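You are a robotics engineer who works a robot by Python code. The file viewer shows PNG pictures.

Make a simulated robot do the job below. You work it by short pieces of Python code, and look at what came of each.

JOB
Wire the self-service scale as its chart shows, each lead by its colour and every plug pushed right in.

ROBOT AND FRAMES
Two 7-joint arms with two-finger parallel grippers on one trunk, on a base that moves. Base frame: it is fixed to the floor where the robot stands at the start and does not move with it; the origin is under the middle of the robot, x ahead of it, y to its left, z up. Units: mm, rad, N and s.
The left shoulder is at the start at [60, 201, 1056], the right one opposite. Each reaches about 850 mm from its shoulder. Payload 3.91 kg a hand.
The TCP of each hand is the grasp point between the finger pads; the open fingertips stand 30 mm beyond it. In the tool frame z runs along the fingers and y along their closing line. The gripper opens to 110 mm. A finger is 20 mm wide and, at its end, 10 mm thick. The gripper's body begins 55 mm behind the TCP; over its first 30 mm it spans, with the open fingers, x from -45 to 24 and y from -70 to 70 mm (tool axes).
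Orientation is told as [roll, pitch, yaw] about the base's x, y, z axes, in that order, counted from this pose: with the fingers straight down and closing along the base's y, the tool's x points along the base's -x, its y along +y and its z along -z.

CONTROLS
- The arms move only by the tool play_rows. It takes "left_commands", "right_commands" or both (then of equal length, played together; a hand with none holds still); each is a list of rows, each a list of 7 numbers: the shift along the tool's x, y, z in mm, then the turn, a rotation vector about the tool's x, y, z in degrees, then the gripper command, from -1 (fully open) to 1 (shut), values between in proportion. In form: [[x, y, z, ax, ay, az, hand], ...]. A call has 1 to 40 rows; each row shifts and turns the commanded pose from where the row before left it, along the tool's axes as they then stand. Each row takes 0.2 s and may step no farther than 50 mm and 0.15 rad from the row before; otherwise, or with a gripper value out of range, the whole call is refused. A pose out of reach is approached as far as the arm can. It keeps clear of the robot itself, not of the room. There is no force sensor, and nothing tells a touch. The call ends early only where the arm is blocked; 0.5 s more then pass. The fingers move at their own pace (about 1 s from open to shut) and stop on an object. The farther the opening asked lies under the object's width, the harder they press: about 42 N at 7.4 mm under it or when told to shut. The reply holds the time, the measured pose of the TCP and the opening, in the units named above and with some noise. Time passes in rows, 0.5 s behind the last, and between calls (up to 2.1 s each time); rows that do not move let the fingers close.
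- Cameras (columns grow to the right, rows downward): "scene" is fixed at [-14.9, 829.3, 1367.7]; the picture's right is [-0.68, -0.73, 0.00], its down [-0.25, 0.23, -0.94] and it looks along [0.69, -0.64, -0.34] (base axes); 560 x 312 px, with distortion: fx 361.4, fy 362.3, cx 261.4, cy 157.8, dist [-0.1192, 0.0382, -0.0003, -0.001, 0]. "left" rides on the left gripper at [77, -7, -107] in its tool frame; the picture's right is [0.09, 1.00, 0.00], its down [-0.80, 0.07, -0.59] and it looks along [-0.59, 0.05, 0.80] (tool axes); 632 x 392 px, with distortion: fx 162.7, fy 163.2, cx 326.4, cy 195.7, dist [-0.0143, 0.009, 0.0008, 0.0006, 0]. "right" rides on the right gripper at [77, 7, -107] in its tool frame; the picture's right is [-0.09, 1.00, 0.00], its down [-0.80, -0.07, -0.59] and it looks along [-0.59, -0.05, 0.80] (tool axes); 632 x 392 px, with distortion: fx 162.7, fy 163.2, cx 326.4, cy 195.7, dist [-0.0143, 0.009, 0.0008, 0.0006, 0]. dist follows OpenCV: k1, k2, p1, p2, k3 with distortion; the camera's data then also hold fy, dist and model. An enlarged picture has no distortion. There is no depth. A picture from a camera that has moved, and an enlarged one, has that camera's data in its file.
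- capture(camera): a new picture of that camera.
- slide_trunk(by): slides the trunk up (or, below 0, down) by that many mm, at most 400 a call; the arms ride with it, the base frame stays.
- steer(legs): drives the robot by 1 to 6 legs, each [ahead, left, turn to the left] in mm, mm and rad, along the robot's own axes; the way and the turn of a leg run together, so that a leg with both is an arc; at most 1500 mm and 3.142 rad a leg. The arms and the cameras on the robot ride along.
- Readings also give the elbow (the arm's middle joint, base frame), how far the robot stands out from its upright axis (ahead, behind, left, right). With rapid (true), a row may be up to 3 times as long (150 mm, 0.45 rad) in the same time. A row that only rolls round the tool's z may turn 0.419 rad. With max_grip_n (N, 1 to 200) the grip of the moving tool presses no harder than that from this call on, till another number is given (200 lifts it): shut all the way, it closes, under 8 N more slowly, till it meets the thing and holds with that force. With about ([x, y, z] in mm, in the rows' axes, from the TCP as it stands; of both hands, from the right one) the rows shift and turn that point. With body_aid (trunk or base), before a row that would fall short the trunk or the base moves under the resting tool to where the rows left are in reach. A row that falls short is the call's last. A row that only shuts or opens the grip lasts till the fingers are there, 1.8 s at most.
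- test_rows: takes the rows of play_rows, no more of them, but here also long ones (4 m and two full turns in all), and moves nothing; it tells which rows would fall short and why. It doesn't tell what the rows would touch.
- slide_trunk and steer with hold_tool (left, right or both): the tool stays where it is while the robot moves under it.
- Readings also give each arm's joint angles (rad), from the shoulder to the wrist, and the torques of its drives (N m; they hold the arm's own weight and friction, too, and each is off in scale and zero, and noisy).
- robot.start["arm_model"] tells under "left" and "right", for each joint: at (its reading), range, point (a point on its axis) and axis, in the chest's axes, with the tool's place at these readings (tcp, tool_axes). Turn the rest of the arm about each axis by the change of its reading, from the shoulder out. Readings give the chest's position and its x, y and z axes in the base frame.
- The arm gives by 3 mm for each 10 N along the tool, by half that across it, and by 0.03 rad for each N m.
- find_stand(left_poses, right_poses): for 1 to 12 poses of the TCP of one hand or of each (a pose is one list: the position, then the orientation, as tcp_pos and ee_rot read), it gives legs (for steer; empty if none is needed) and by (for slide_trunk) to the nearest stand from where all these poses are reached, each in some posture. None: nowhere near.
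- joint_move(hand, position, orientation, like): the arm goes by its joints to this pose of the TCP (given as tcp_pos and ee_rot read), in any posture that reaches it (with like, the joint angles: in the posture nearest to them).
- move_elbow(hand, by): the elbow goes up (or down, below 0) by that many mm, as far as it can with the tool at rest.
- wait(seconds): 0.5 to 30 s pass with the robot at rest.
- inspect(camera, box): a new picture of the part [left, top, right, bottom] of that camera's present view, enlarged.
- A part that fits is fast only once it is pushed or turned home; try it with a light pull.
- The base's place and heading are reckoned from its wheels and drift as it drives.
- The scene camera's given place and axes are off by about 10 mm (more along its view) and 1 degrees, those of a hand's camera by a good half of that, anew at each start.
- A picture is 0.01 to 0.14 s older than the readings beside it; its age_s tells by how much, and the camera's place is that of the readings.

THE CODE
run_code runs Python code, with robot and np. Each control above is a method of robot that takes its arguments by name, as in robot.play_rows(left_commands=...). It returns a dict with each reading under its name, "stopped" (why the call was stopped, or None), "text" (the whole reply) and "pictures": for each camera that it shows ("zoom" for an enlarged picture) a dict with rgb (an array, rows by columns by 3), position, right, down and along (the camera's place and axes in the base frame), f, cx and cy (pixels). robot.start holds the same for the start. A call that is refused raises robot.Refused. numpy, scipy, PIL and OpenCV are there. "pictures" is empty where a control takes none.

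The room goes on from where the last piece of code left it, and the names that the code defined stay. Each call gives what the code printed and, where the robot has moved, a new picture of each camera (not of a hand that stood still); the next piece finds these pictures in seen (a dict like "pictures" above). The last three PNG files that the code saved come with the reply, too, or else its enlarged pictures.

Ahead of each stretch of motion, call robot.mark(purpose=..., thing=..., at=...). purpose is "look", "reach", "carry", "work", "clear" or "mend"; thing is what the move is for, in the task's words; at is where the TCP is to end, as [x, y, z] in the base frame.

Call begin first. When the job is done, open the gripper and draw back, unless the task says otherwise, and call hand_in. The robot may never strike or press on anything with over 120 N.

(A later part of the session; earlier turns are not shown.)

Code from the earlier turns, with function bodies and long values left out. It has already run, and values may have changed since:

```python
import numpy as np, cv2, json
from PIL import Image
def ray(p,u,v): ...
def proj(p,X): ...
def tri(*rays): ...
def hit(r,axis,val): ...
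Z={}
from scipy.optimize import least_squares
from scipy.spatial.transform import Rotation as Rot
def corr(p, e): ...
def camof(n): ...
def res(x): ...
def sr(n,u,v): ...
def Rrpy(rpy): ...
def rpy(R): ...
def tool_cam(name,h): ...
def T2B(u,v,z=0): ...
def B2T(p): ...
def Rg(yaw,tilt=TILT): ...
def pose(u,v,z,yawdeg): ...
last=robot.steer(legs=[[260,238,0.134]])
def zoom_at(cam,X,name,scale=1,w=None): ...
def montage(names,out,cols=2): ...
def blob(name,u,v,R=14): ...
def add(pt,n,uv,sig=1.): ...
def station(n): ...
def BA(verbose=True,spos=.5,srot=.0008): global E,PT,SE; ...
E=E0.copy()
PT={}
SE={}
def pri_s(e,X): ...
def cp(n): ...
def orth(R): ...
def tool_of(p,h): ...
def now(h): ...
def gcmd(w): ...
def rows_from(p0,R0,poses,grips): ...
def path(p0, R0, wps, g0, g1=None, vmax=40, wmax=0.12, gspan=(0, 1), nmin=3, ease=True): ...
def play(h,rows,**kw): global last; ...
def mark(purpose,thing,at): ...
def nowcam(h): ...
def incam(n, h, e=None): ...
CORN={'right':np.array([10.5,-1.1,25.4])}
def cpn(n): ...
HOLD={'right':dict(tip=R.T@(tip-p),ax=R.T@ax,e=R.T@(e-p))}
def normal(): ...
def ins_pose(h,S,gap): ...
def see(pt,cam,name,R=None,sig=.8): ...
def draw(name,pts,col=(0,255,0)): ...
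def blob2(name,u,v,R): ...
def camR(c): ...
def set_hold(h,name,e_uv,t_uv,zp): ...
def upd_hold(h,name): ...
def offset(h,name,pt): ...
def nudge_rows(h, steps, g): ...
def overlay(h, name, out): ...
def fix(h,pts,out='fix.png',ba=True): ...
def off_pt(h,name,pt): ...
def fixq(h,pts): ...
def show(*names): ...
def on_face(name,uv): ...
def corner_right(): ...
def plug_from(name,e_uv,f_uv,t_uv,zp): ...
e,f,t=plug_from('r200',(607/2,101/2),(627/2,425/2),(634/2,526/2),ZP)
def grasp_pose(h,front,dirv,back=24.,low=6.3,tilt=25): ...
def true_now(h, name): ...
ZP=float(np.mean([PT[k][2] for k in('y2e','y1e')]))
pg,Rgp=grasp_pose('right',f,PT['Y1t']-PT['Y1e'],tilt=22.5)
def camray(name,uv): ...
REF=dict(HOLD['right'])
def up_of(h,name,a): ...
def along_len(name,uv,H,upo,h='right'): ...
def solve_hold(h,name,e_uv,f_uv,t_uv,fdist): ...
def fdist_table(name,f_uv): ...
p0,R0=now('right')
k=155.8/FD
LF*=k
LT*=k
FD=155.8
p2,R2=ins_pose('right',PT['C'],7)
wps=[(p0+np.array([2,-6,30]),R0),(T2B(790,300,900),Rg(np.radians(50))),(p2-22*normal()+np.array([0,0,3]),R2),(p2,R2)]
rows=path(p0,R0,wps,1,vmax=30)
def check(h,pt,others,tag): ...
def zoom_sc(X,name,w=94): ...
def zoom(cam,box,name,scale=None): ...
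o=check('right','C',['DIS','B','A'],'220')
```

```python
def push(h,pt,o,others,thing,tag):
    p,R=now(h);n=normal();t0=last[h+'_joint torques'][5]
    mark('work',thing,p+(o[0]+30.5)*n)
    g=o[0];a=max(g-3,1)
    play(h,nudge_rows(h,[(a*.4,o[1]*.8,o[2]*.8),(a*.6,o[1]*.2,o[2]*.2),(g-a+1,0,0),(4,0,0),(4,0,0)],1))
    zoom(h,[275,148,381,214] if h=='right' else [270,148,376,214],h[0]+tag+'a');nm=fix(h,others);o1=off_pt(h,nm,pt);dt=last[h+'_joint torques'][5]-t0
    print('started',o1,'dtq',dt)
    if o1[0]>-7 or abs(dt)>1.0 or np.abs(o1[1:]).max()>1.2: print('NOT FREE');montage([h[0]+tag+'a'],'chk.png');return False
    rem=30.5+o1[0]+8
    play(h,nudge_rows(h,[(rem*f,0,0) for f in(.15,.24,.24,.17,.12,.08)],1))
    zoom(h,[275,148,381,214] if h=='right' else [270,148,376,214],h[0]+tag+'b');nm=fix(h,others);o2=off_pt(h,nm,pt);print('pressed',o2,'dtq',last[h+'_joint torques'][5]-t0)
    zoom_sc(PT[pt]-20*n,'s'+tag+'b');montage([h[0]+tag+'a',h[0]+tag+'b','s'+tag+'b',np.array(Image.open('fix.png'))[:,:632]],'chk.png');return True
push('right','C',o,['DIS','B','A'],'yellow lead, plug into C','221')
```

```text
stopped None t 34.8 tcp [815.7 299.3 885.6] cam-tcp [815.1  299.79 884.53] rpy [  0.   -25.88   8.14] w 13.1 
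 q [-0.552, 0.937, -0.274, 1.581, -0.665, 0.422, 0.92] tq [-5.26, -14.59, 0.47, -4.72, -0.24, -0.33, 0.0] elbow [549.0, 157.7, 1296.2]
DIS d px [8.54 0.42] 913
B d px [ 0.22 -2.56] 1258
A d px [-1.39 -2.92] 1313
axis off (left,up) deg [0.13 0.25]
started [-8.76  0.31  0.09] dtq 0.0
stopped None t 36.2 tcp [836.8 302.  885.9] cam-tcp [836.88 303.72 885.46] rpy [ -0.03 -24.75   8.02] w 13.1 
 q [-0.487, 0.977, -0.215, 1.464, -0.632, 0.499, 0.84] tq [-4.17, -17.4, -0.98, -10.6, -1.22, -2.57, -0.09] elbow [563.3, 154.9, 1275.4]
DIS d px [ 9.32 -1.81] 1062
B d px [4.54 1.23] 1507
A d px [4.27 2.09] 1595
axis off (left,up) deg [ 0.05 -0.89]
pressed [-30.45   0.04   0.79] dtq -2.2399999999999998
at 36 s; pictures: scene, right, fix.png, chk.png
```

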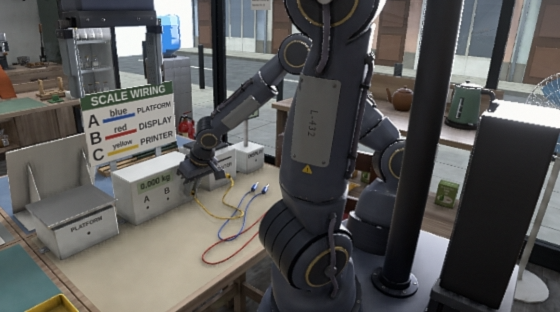

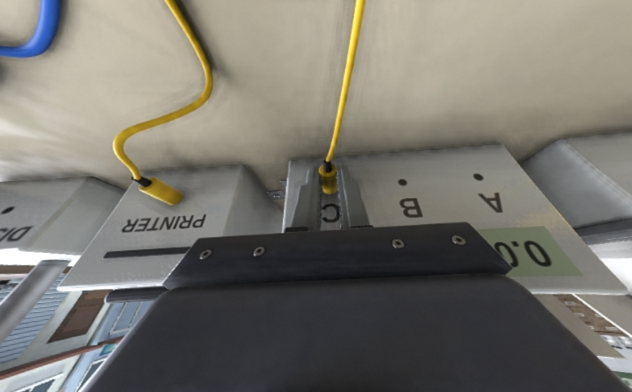

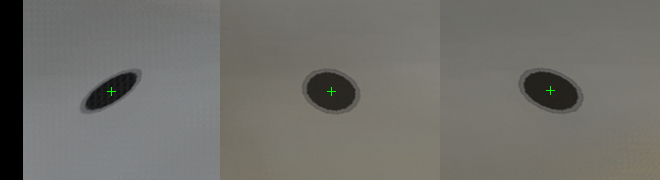

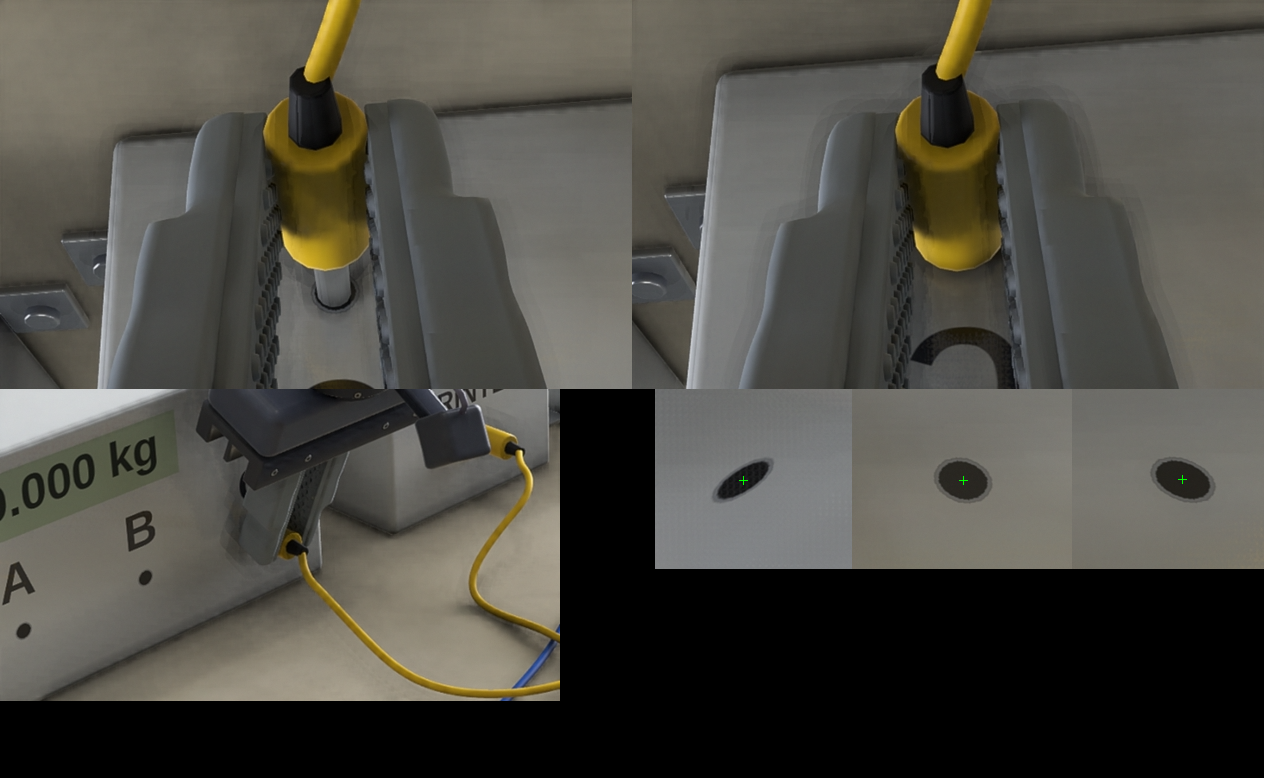

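```python
def pull_release(h,pt,others,thing,tag,back=11.5,fwd=6):
    mark('work',thing+', light pull',now(h)[0])
    play(h,nudge_rows(h,[(-back*.4,0,0),(-back*.4,0,0),(-back*.2,0,0)],1))
    zoom(h,[275,148,381,214] if h=='right' else [270,148,376,214],h[0]+tag+'c');nm=fix(h,others);o=off_pt(h,nm,pt);print('pulled',o)
    if o[0]>FL[h]+.9: print('MOVED');montage([h[0]+tag+'c'],'chk.png');return False
    p,R=now(h);mark('clear',thing,p-45*R[:,2])
    play(h,nudge_rows(h,[(fwd*.6,0,0),(fwd*.4,0,0),(0,0,0),(0,0,0)],[1,1,1,gcmd(28)]))
    zoom(h,[275,148,381,214] if h=='right' else [270,148,376,214],h[0]+tag+'d');zoom_sc(PT[pt]-20*normal(),'s'+tag+'d')
    montage([h[0]+tag+'c',h[0]+tag+'d','s'+tag+'d'],'chk.png');return True
FL={'right':-30.5,'left':-30.5}
pull_release('right','C',['DIS','B','A'],'yellow lead, plug in C','222')
zoom('left',[105,85,275,191],'l222');zoom('scene',[170,165,290,270],'s222');show('l222','s222')
```

```text
stopped None t 36.9 tcp [835.9 303.6 885.6] cam-tcp [836.11 303.61 883.23] rpy [  0.18 -26.08   7.97] w 13.1 
 q [-0.511, 0.969, -0.244, 1.497, -0.648, 0.456, 0.873] tq [-6.88, -13.45, 1.82, -2.3, 0.11, 0.25, 0.0] elbow [560.1, 157.6, 1282.6]
DIS d px [11.68 -8.97] 1103
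B d px [ 2.39 -8.56] 1518
A d px [ 0.11 -8.35] 1595
axis off (left,up) deg [0.07 0.46]
pulled [-30.45  -0.04   0.08]
stopped None t 38.2 tcp [837.8 302.7 884.4] cam-tcp [837.84 303.92 884.49] rpy [ -0.09 -25.7    8.1 ] w 28.0 
 q [-0.501, 0.977, -0.234, 1.478, -0.642, 0.471, 0.86] tq [-6.47, -15.88, 0.75, -4.66, -0.25, -0.38, -0.01] elbow [560.2, 155.4, 1277.6]
at 38 s; pictures: scene, right, chk.png, v_l222.png, v_s222.png
```

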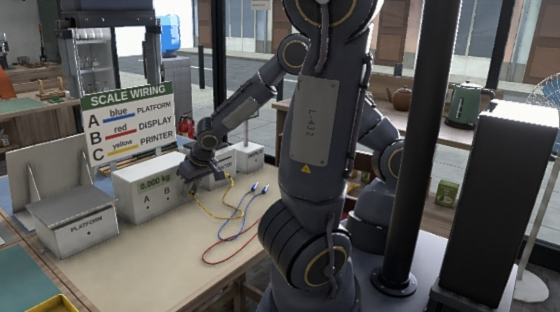

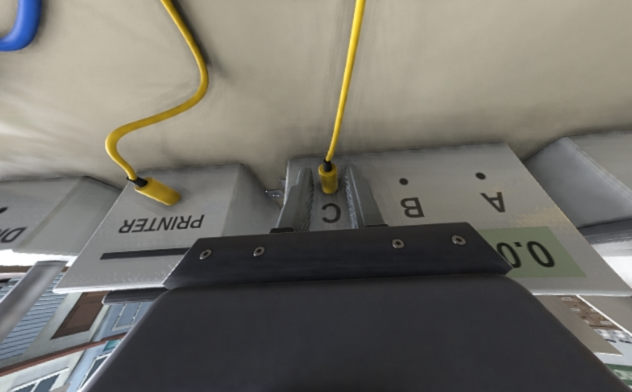

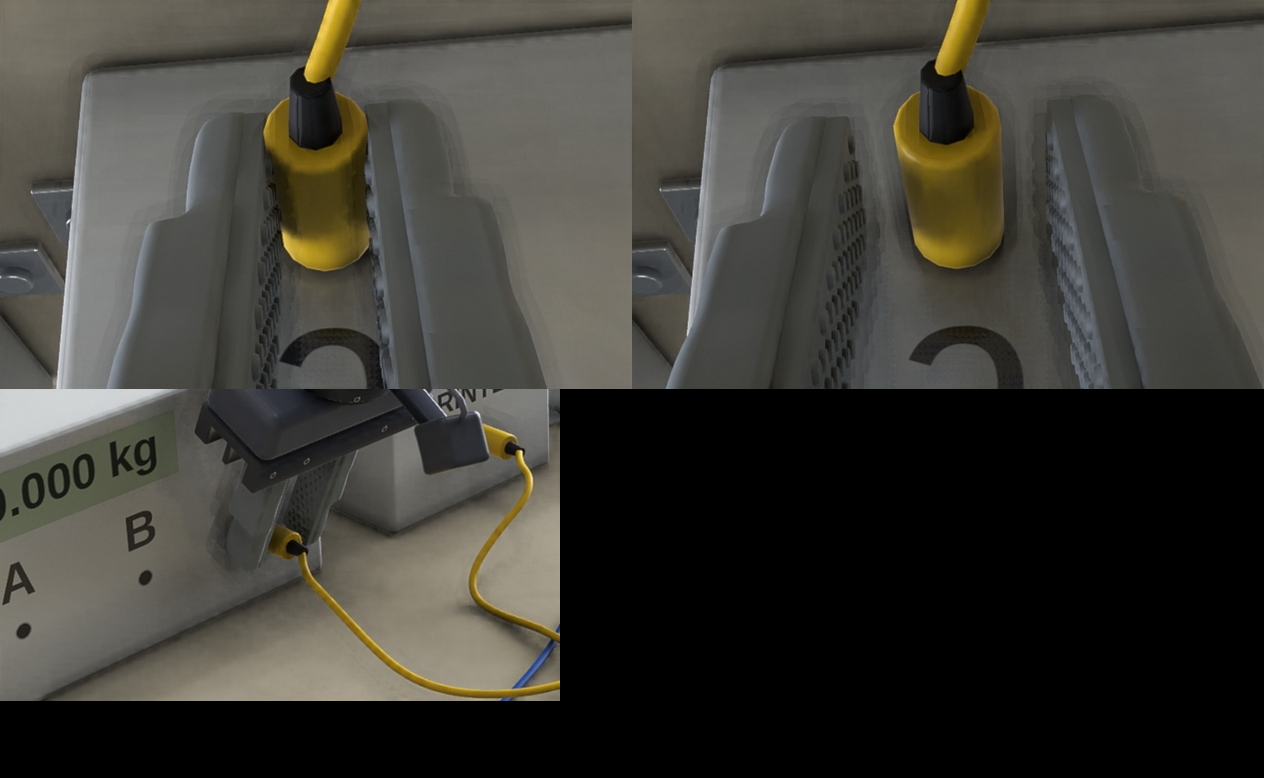

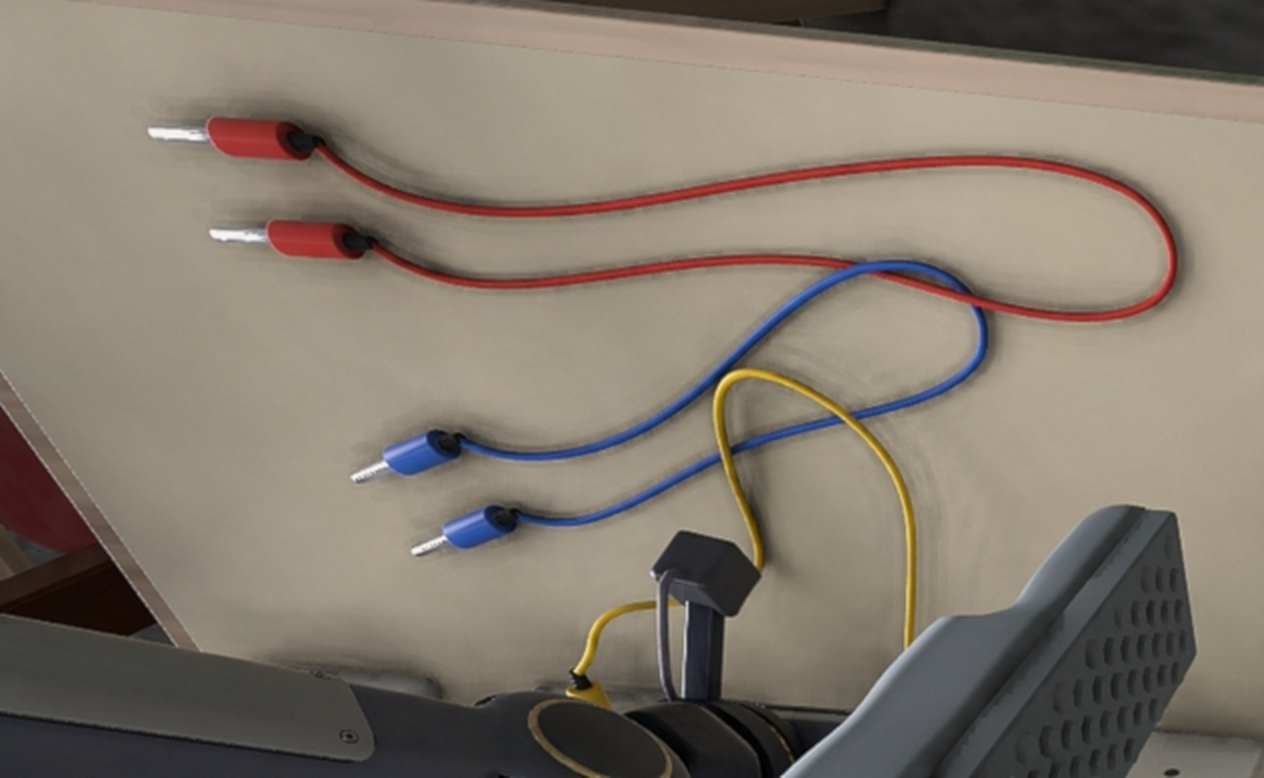

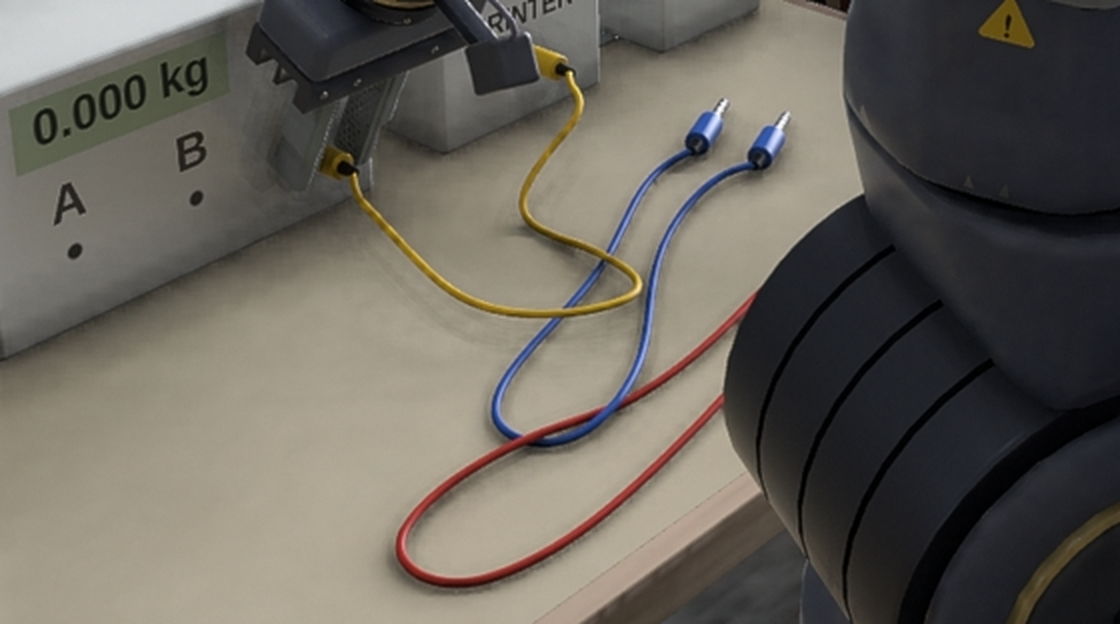

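```python
print(hit(ray(cp('l222'),461/2,440/2),2,ZP),hit(ray(cp('l222'),352/2,479/2),2,ZP),PT['b1e'],PT['b1t'])
print(hit(ray(cp('l222'),517/2,515/2),2,ZP),hit(ray(cp('l222'),412/2,552/2),2,ZP),PT['b2e'],PT['b2t'])
print('yellow tip',B2T(tri(ray(cp('l222'),735/2,375/2),ray(cp('s222'),640/2,285/2))[0]))
CORN['left']=np.array([10,0,26.5])
d=PT['b1t']-PT['b1e'];d[2]=0;d/=np.linalg.norm(d)
pg,Rgp=grasp_pose('left',PT['b1e']+37.5*d,d);p1=pg-62*Rgp[:,2]
pl,Rl=now('left');rowsL=path(pl,Rl,[(T2B(690,150,1020),Rg(np.radians(-35),np.radians(18))),(p1,Rgp)],-1,gcmd(28),gspan=(.1,.7),vmax=42)
pr,Rr=now('right');park=T2B(650,-200,1010);Rpark=Rg(np.radians(-75))
rowsR=path(pr,Rr,[(pr-45*Rr[:,2],Rr),(T2B(770,40,985),Rg(np.radians(-25))),(park,Rpark)],gcmd(28),vmax=42)
def both(L,R,delayL=0,delayR=0):
    L=[[0,0,0,0,0,0,L[0][6]]]*delayL+L;R=[[0,0,0,0,0,0,R[0][6]]]*delayR+R;n=max(len(L),len(R))
    return L+[[0,0,0,0,0,0,L[-1][6]]]*(n-len(L)),R+[[0,0,0,0,0,0,R[-1][6]]]*(n-len(R))
L,Rr_=both(rowsL,rowsR,delayL=3);print(len(rowsL),len(rowsR),p1)
print(robot.test_rows(left_commands=L+[[0,0,62,0,0,0,gcmd(28)]],right_commands=Rr_+[[0,0,0,0,0,0,gcmd(28)]])['text'])
```

```text
[744.7   99.35 830.98] [778.63  39.88 830.98] [744.96  99.07 830.48] [779.77  39.84 829.98]
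[780.9  113.38 830.98] [815.28  54.19 830.98] [778.99 119.11 829.86] [812.52  60.68 830.48]
yellow tip [703.67 146.15 837.97]
19 17 [737.44 111.86 909.11]
every row is in reach
at 38 s; pictures: scene
```

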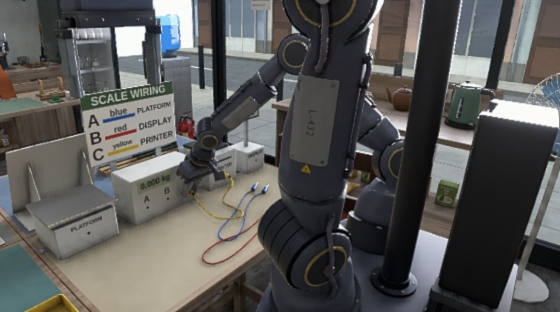

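```python
mark('reach','blue lead, first plug',pg)
last=robot.play_rows(left_commands=L,right_commands=Rr_);print(last['text'])
zoom_at('left',PT['b1e']+40*d+np.array([5,5,5]),'l300',w=106);zoom('left',[270,148,376,214],'l301')
show('l300','l301')
```

```text
time_s: 43.6
left_tcp_pos: [737.0, 112.2, 907.4]
left_ee_rot: [0.001, -0.434, -1.036]
left_grip_width: 28.1
left_joint angles: [1.972, -1.253, 2.325, 1.377, 1.066, 0.785, -1.136]
left_joint torques: [-4.06, 15.41, -3.35, -4.43, 0.34, -0.05, -0.01]
left_elbow: [427.5, 238.5, 1258.1]
right_tcp_pos: [671.3, -111.8, 1010.3]
right_ee_rot: [-0.001, -0.433, -1.312]
right_grip_width: 28.0
right_joint angles: [-0.574, 0.204, -0.916, 1.969, -0.754, 0.871, 1.581]
right_joint torques: [-3.1, -3.18, 1.08, -4.7, -0.45, 0.05, 0.0]
right_elbow: [391.8, -9.4, 1378.1]
left joints allow a turn about the tool's z of: [1.92, -4.189]
right joints allow a turn about the tool's z of: [2.094, -4.712]
trunk travel left (down, up): [-500.0, 90.0]
robot x, y, heading: [238.1, 254.6, 0.143]
stands out: [525.0, 287.0, 294.0, 442.0]
chest position: [240.7, 251.8, 1055.9]
chest axes: [[0.9905, 0.1376, -0.0015], [-0.1376, 0.9905, 0.0013], [0.0017, -0.0011, 1.0]]
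at 44 s; pictures: scene, right, left, v_l300.png, v_l301.png
```

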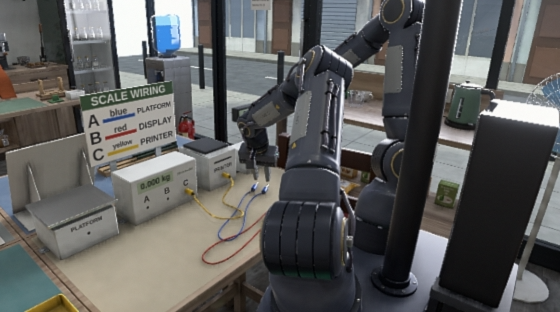

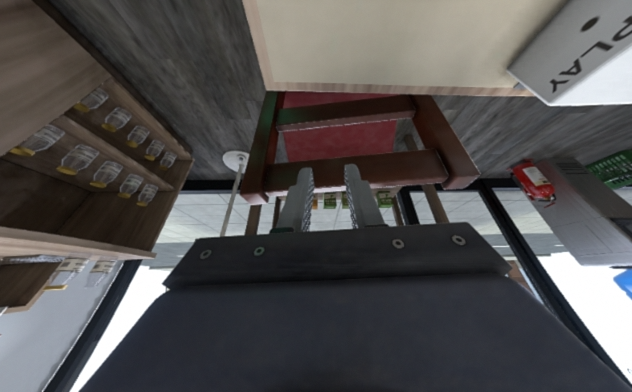

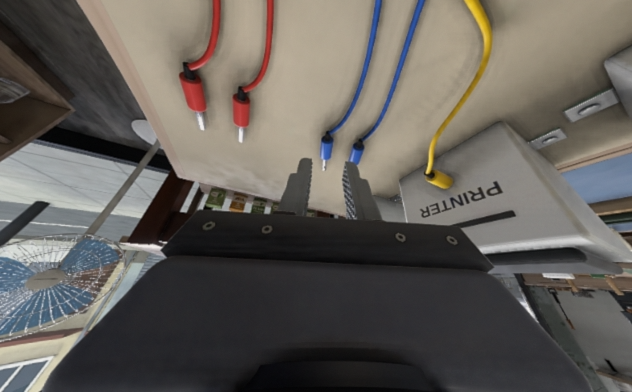

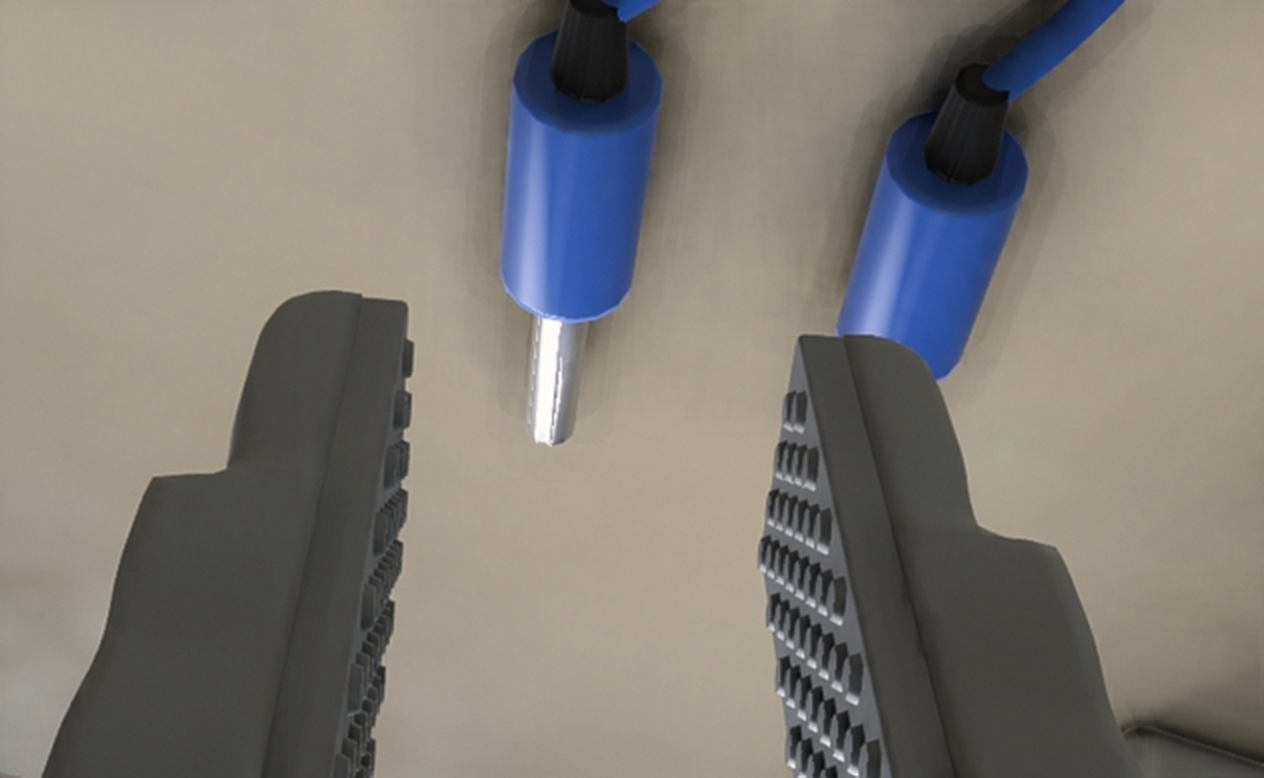

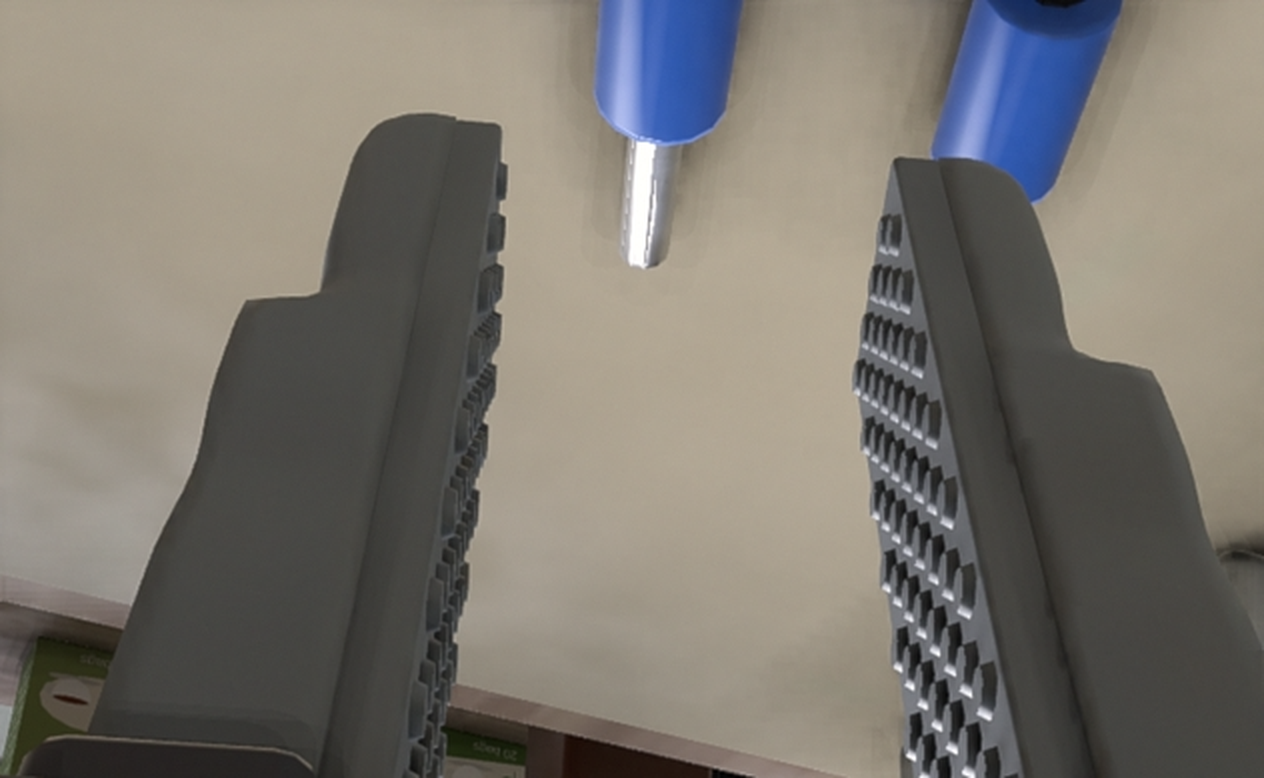

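```python
zoom('left',[278,118,384,184],'l302');zoom('left',[160,55,310,148],'l303');zoom('left',[390,140,496,206],'l304');show('l302','l303','l304')
```

```text
at 44 s; pictures: v_l302.png, v_l303.png, v_l304.png
```

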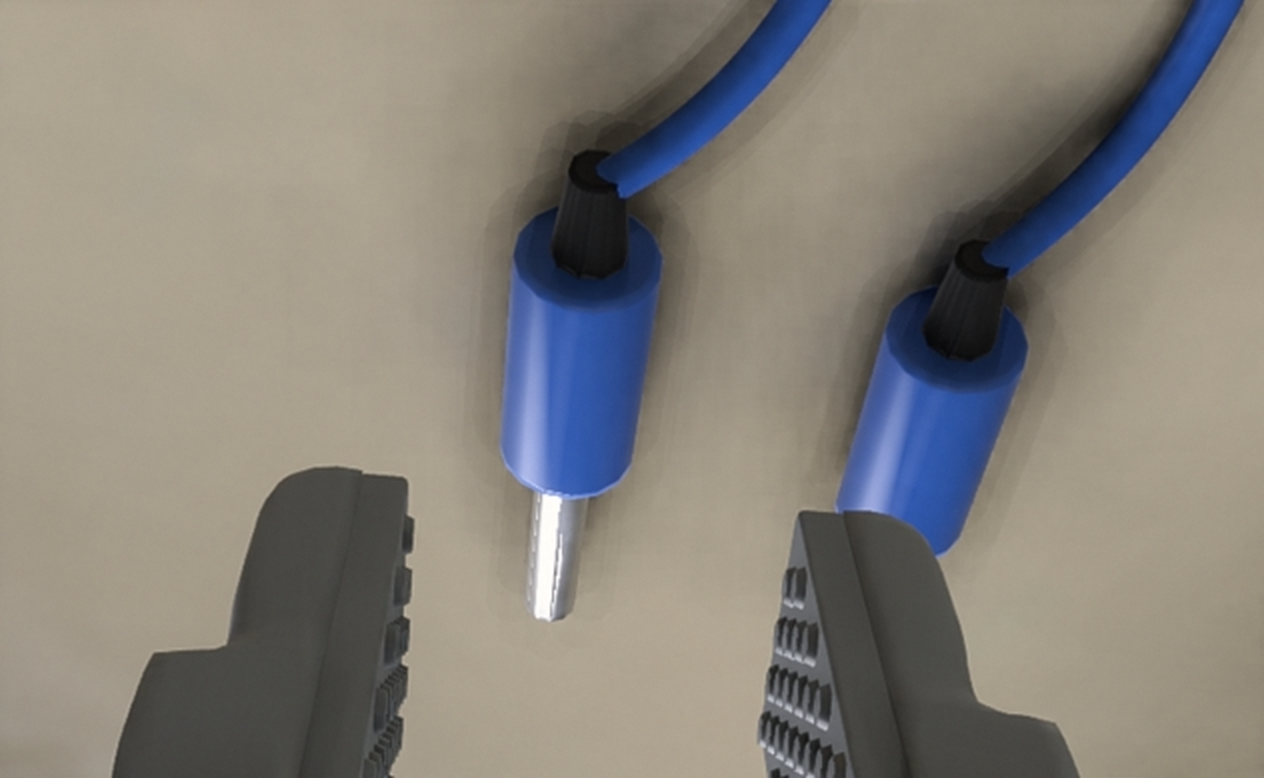

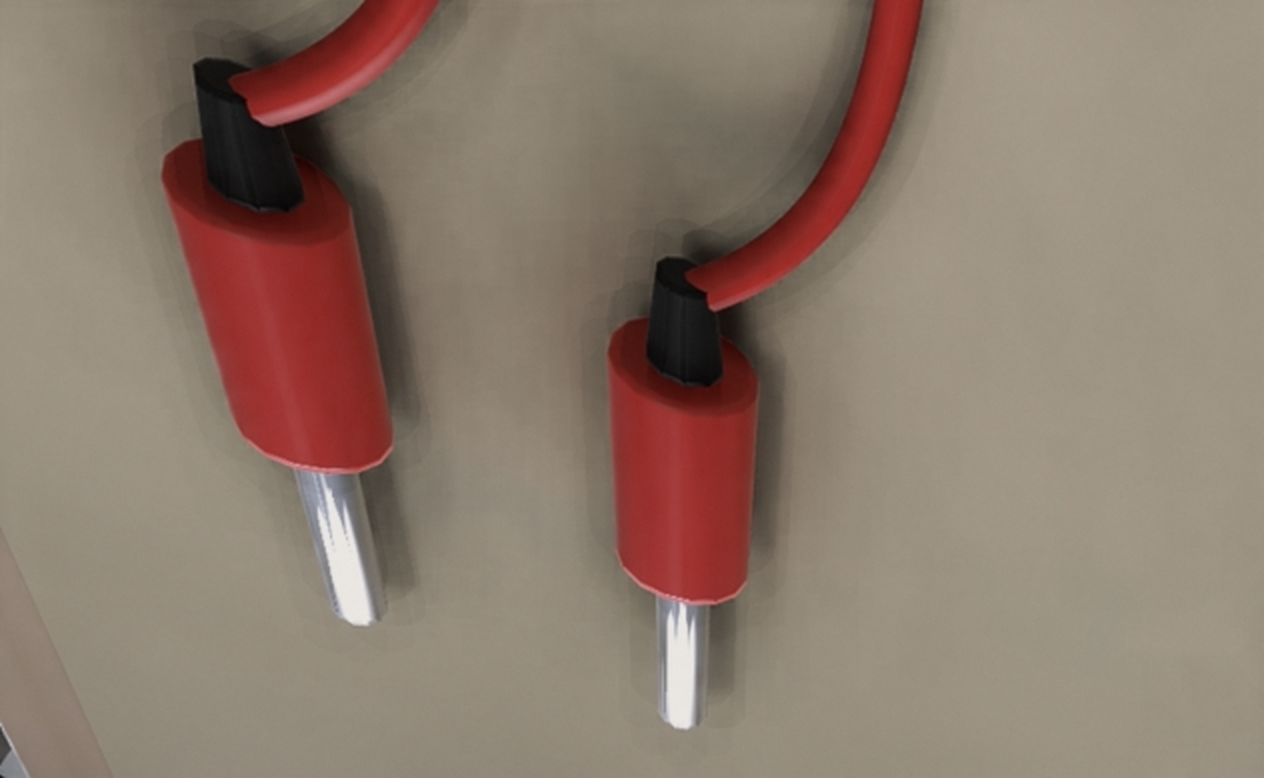

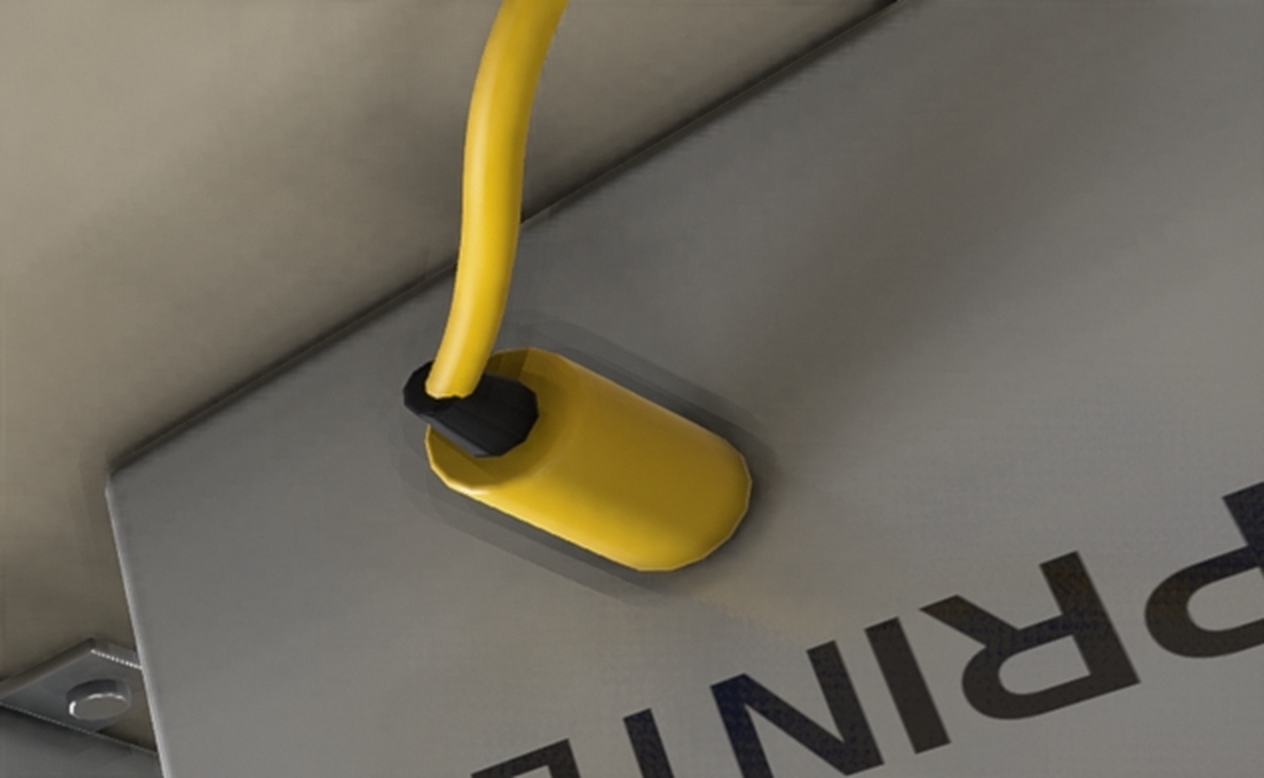

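```python
for pt,n,uv,sg in[('b1e','l302',(595,171),1),('b1t','l302',(549,613),2),('r1e','l303',(227,79),1.5),('r1t','l303',(358,616),2.5),('r2e','l303',(682,278),1.2),('r2t','l303',(682,720),2)]: add(pt,n,np.array(uv)/2,sg)
import time;t_=time.time();BA(verbose=False,spos=.9,srot=.0012);print(time.time()-t_);print(np.c_[E[:,:3],np.degrees(E[:,3:])],SE[station('l302')])
print('PRN plug end pred',2*proj(cp('l304'),PT['PRN']-37.5*normal()))
def corner_left():
    out=[]
    for a,b,sg in((('lfa',661,235),('l301',501,125),1),(('lfb',479,206),('l301',893,158),-1)):
        o1,d1=ray(incam(a[0],'left'),a[1]/2,a[2]/2);o2,d2=ray(incam(b[0],'left'),b[1]/2,b[2]/2)
        out.append(tri((o1+np.array([0,41*sg,0]),d1),(o2,d2))[0])
    print(out);return np.mean(out,0)
CORN['left']=corner_left();CORN['right']=corner_right();ZP=float(np.mean([PT[k][2] for k in('y2e','y1e','r1e','r2e','b1e')]));print(CORN,ZP,[PT[k] for k in('b1e','b1t','r1e','r1t','r2e','r2t')],PT['B'])
e,f,t=plug_from('l302',(595/2,171/2),(565/2,497/2),(549/2,613/2),ZP)
pg,Rgp=grasp_pose('left',f,t-e);p0,R0=true_now('left','l302');print(p0,now('left')[0],pg,R0.T@(pg-p0),np.degrees(rpy(Rgp)))
```

```text
28.656275510787964
[[-0.4   3.3   5.14 -0.78  0.13 -0.  ]
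 [-1.41  1.61  6.74  0.41  0.04 -0.01]
 [ 3.07  1.85 14.96 -1.76  0.47 -0.77]] [ 0.17  0.43 -0.09 -0.   -0.   -0.  ]
PRN plug end pred [427.12 388.57]
[array([ 10.07, -13.93,  29.04]), array([10.01, 15.58, 28.88])]
{'right': array([ 8.84,  0.93, 28.44]), 'left': array([10.04,  0.82, 28.96])} 828.998817636669 [array([744.79,  98.76, 829.27]), array([779.95,  39.46, 828.62]), array([618.54,  84.59, 828.95]), array([630.07,  18.04, 828.96]), array([656.93,  91.31, 828.9 ]), array([668.59,  24.03, 828.51])] [853.44 376.98 863.43]
e [744.86  98.53 829.  ] f [764.18  66.59 836.5 ] t [779.92  40.1  829.  ] lens 37.33123273562962 68.1486482489248
[736.89 112.65 909.42] [736.66 112.66 908.99] [749.5   89.44 853.19] [-0.35 -0.91 62.12] [  0.   -25.   -59.03]
at 44 s; pictures: none, as the robot has not moved
```

```python
mark('reach','blue lead, first plug',pg)
play('left',path(p0,R0,[(pg,Rgp)],gcmd(28),vmax=22)+[[0,0,0,0,0,0,gcmd(28)],[0,0,0,0,0,0,1]])
zoom('left',[275,142,381,208],'l310');zoom('left',[390,140,540,233],'l311');show('l310','l311')
```

```text
stopped None t 45.9 tcp [749.9  89.1 852.2] cam-tcp [750.75  88.64 852.  ] rpy [  0.09 -25.01 -59.32] w 13.8 
 q [2.026, -1.395, 2.379, 1.269, 1.119, 0.723, -1.138] tq [-4.37, 17.03, -3.16, -4.02, 0.38, -0.12, -0.04] elbow [454.3, 220.4, 1216.5]
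at 46 s; pictures: scene, left, v_l310.png, v_l311.png
```

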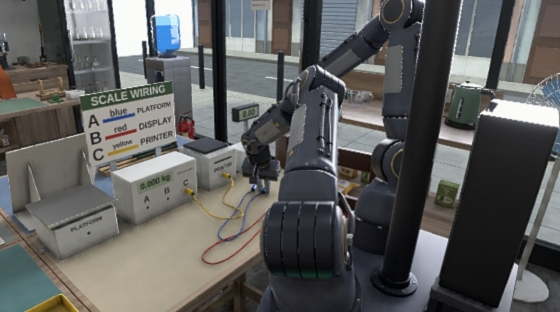

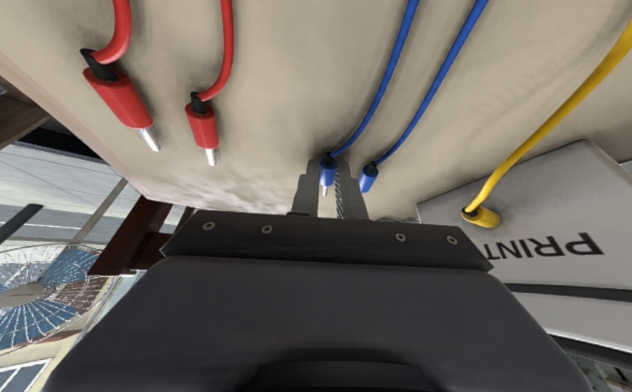

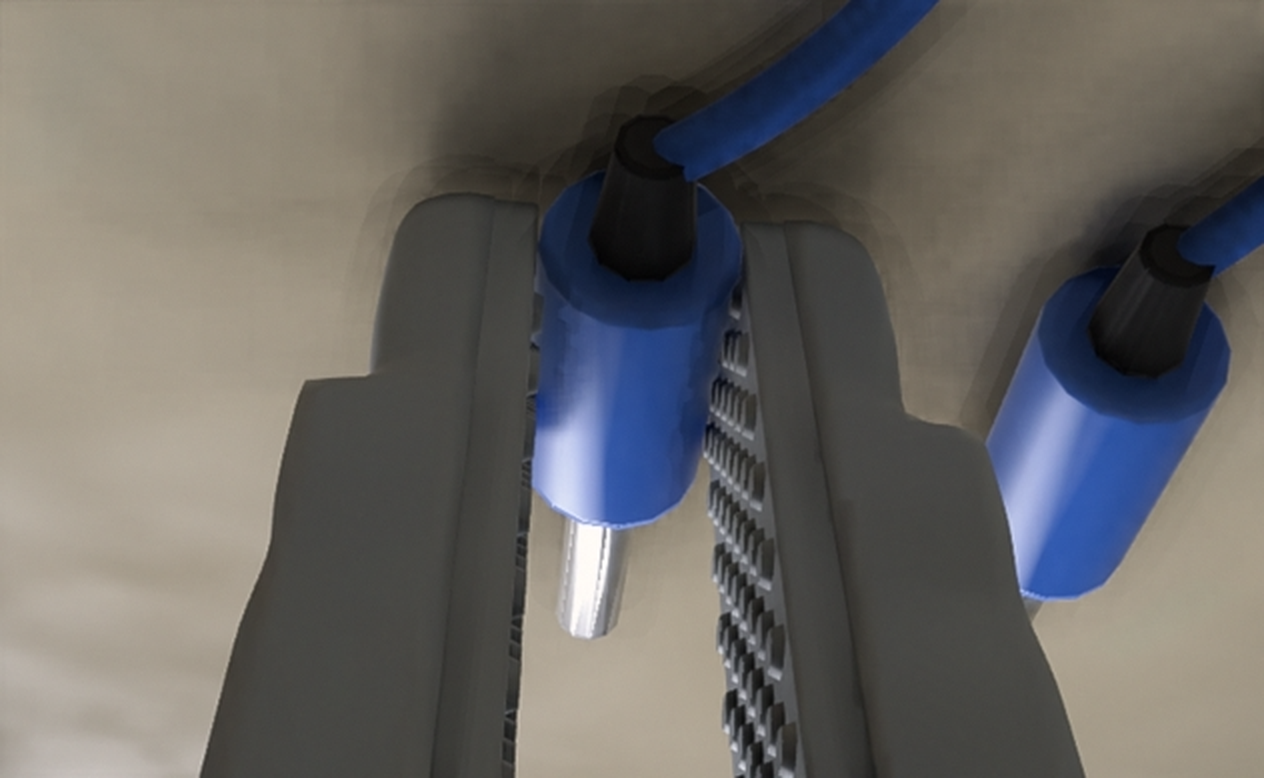

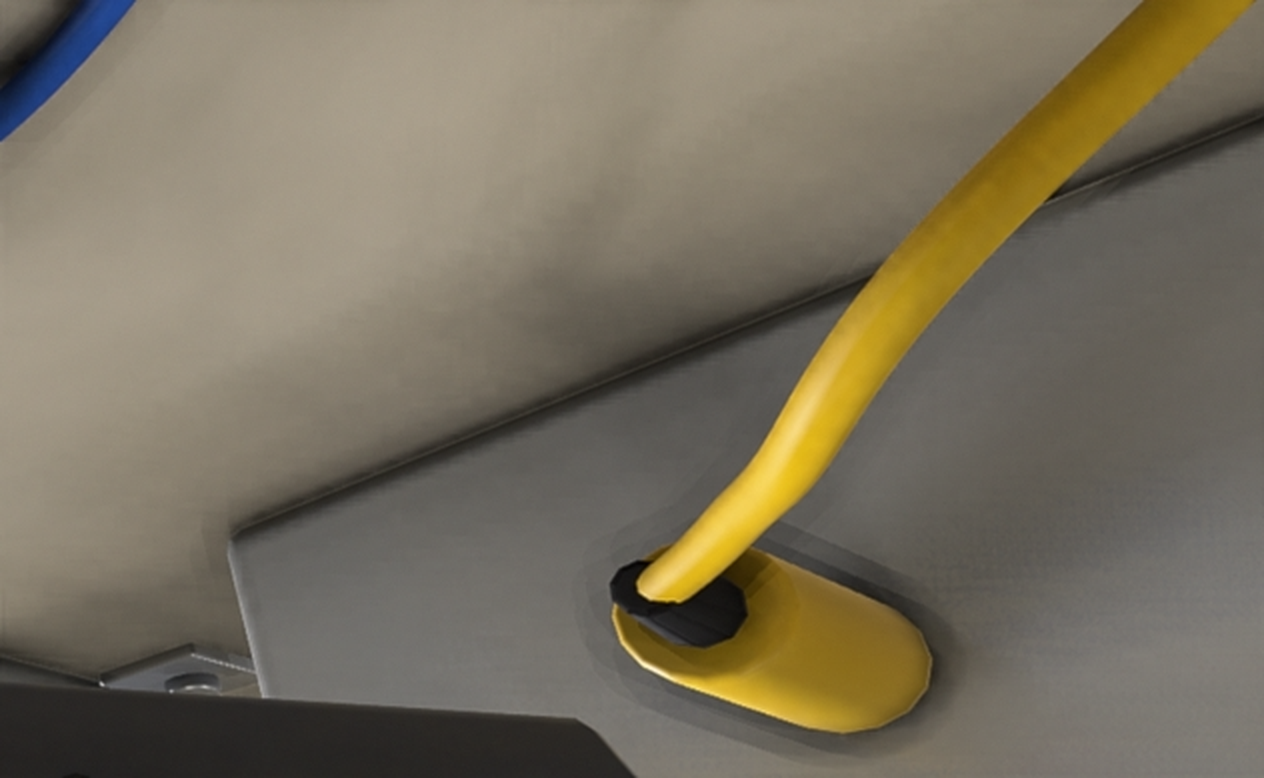

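```python
add('B2e','l302',(983/2,260/2),1);add('B2e','l310',(1175/2,253/2),1)
add('Pe','l304',(432/2,388/2),2);add('Pe','l311',(640/2,588/2),2)
zoom('left',[160,75,266,141],'l312');zoom('left',[60,30,166,96],'l313');montage(['l312','l313'],'m1.png')
print(proj(cpn('l312'),PT['r2e']),proj(cpn('l313'),PT['r1e']))
```

```text
[192.84 116.06] [152.93 139.53]
at 46 s; pictures: m1.png
```

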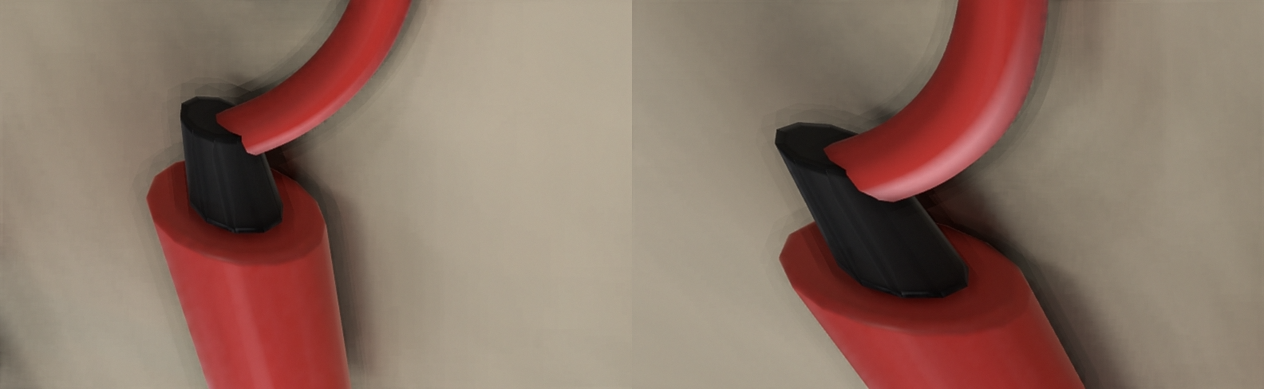

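```python
add('r2e','l312',(214,119),2);add('r1e','l313',(823-632,147),4)
BA(verbose=False,spos=.9,srot=.0012);print(np.c_[E[:,:3],np.degrees(E[:,3:])],SE[station('l310')],PT['B2e'],PT['Pe']-PT['PRN'],B2T(PT['Pe']-PT['PRN']))
ZP=float(np.mean([PT[k][2] for k in('y2e','y1e','r1e','r2e','b1e')]));CORN['left']=corner_left();CORN['right']=corner_right()
fd=fdist_table('l310',(305,264));print(ZP,fd,fdist_table('r31',(667/2,471/2)))
solve_hold('left','l310',(650/2,146/2),(610/2,528/2),(585/2,639/2),fd)
print('tilt now',np.degrees(rpy(true_now('left','l310')[1])))
p2,R2=ins_pose('left',PT['PLAT'],9);print(p2,np.degrees(rpy(R2)))
p0,R0=now('left')
wps=[(p0+np.array([-6,6,35]),R0),(T2B(700,130,985),Rg(np.radians(-42))),(T2B(715,330,965),Rg(np.radians(-8))),(p2-30*normal()+np.array([0,-8,8]),R2),(p2,R2)]
rows=path(p0,R0,wps,1,vmax=32)
print(len(rows),robot.test_rows(left_commands=rows)['text'])
```

```text
[[-0.62  3.37  4.6  -0.77  0.17 -0.  ]
 [-1.52  1.26  7.02  0.4   0.05 -0.01]
 [ 3.44  1.8  14.39 -1.78  0.45 -0.78]] [-0.24  0.4  -0.97  0.   -0.   -0.  ] [782.17 111.97 827.51] [-37.58  -4.42   0.56] [-37.83   0.66   0.56]
[array([ 10.31, -14.07,  28.6 ]), array([10.3 , 15.43, 28.36])]
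828.4526638055964 159.0571544324899 156.52686421556103
res [ 0.13 -0.11 -0.87  0.23  0.23 -0.11  0.04] tip [-41.53   0.81  46.15] e [20.15  0.33 17.53] pitch 24.89182755440127 yaw 0.4012680426717872
tilt now [  0.08 -25.01 -59.31]
[754.77 610.33 887.37] [  0.   -24.89   7.39]
23 left hand would fall short: row 20, 21, 22, 23 (row 20: joint 1 at its end (1 is at the shoulder); short by 28.0 mm and 0.017 rad; another posture of the arm reaches the last pose; with body_aid the robot looks for a place from which the rows are in reach)
at 46 s; pictures: scene
```

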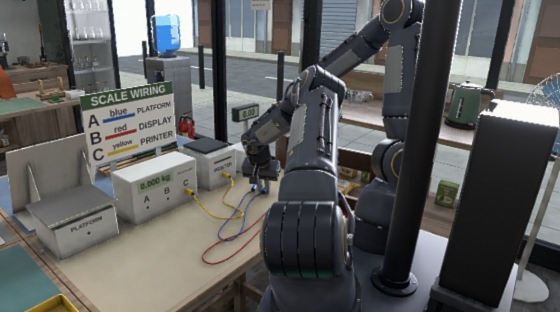

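```python
AM=robot.start['arm_model']
def fk(h,q,chest=None):
    m=AM[h];T=np.eye(4);pts=[]
    for i in range(7):
        a=np.array(m['axis'][i]);c=np.array(m['point'][i]);pts.append(T[:3,:3]@c+T[:3,3])
        Rj=Rot.from_rotvec(a/np.linalg.norm(a)*(q[i]-m['at'][i])).as_matrix();Tj=np.eye(4);Tj[:3,:3]=Rj;Tj[:3,3]=c-Rj@c;T=T@Tj
    Cp=np.array(last['chest position']);CR=np.array(last['chest axes']).T
    return Cp+CR@(T[:3,:3]@np.array(m['tcp'])+T[:3,3]),CR@T[:3,:3]@np.array(m['tool_axes']).T,[Cp+CR@x for x in pts]
q=np.array(last['left_joint angles']);print(fk('left',q)[0],last['left_tcp_pos'])
_,_,pts=fk('left',[0,0,0,1.5,0,1,0]);print('shoulder',B2T(pts[1]),'elbow at q2=0',B2T(pts[3]))
for via in [(690,420,1060),(670,450,1060),(650,400,1040),(640,450,1020),(620,380,1030),(600,400,1020),(680,480,1080),(640,350,1080)]:
    wps=[(p0+np.array([-6,6,35]),R0),(T2B(690,140,985),Rg(np.radians(-42))),(T2B(*via),Rg(np.radians(0))),(p2-40*normal()+np.array([0,-4,20]),R2),(p2,R2)]
    rows=path(p0,R0,wps,1,vmax=32);r=robot.test_rows(left_commands=rows);print(via,len(rows),r['text'])
print(r.keys())
```

```text
[748.28  90.15 852.35] [749.9, 89.1, 852.2]
shoulder [ 330.6   418.25 1056.52] elbow at q2=0 [ 330.39  533.45 1374.22]
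(690, 420, 1060) 26 left hand would fall short: row 23, 24, 25, 26 (row 23: joint 1 at its end (1 is at the shoulder); short by 36.0 mm and 0.017 rad; another posture of the arm reaches the last pose; with body_aid the robot looks for a place from which the rows are in reach)
(670, 450, 1060) 27 left hand would fall short: row 24, 25, 26, 27 (row 24: joint 1 at its end (1 is at the shoulder); short by 36.0 mm and 0.017 rad; another posture of the arm reaches the last pose; with body_aid the robot looks for a place from which the rows are in reach)
(650, 400, 1040) 26 left hand would fall short: row 23, 24, 25, 26 (row 23: joint 1 at its end (1 is at the shoulder); short by 36.0 mm and 0.0 rad; another posture of the arm reaches the last pose; with body_aid the robot looks for a place from which the rows are in reach)
(640, 450, 1020) 27 left hand would fall short: row 23, 24, 25, 26, 27 (row 23: joint 1 at its end (1 is at the shoulder); short by 4.0 mm and 0.0 rad; another posture of the arm reaches the last pose; with body_aid the robot looks for a place from which the rows are in reach)
(620, 380, 1030) 26 left hand would fall short: row 23, 24, 25, 26 (row 23: joint 1 at its end (1 is at the shoulder); short by 35.0 mm and 0.017 rad; another posture of the arm reaches the last pose; with body_aid the robot looks for a place from which the rows are in reach)
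(600, 400, 1020) 27 left hand would fall short: row 24, 25, 26, 27 (row 24: joint 1 at its end (1 is at the shoulder); short by 36.0 mm and 0.0 rad; another posture of the arm reaches the last pose; with body_aid the robot looks for a place from which the rows are in reach)
(680, 480, 1080) 28 left hand would fall short: row 24, 25, 26, 27, 28 (row 24: joint 1 at its end (1 is at the shoulder); short by 5.0 mm and 0.0 rad; another posture of the arm reaches the last pose; with body_aid the robot looks for a place from which the rows are in reach)
(640, 350, 1080) 27 left hand would fall short: row 23, 24, 25, 26, 27 (row 23: joint 1 at its end (1 is at the shoulder); short by 3.0 mm and 0.0 rad; another posture of the arm reaches the last pose; with body_aid the robot looks for a place from which the rows are in reach)
dict_keys(['stopped', 'text', 'left hand would fall short', 'pictures'])
at 46 s; pictures: scene
```

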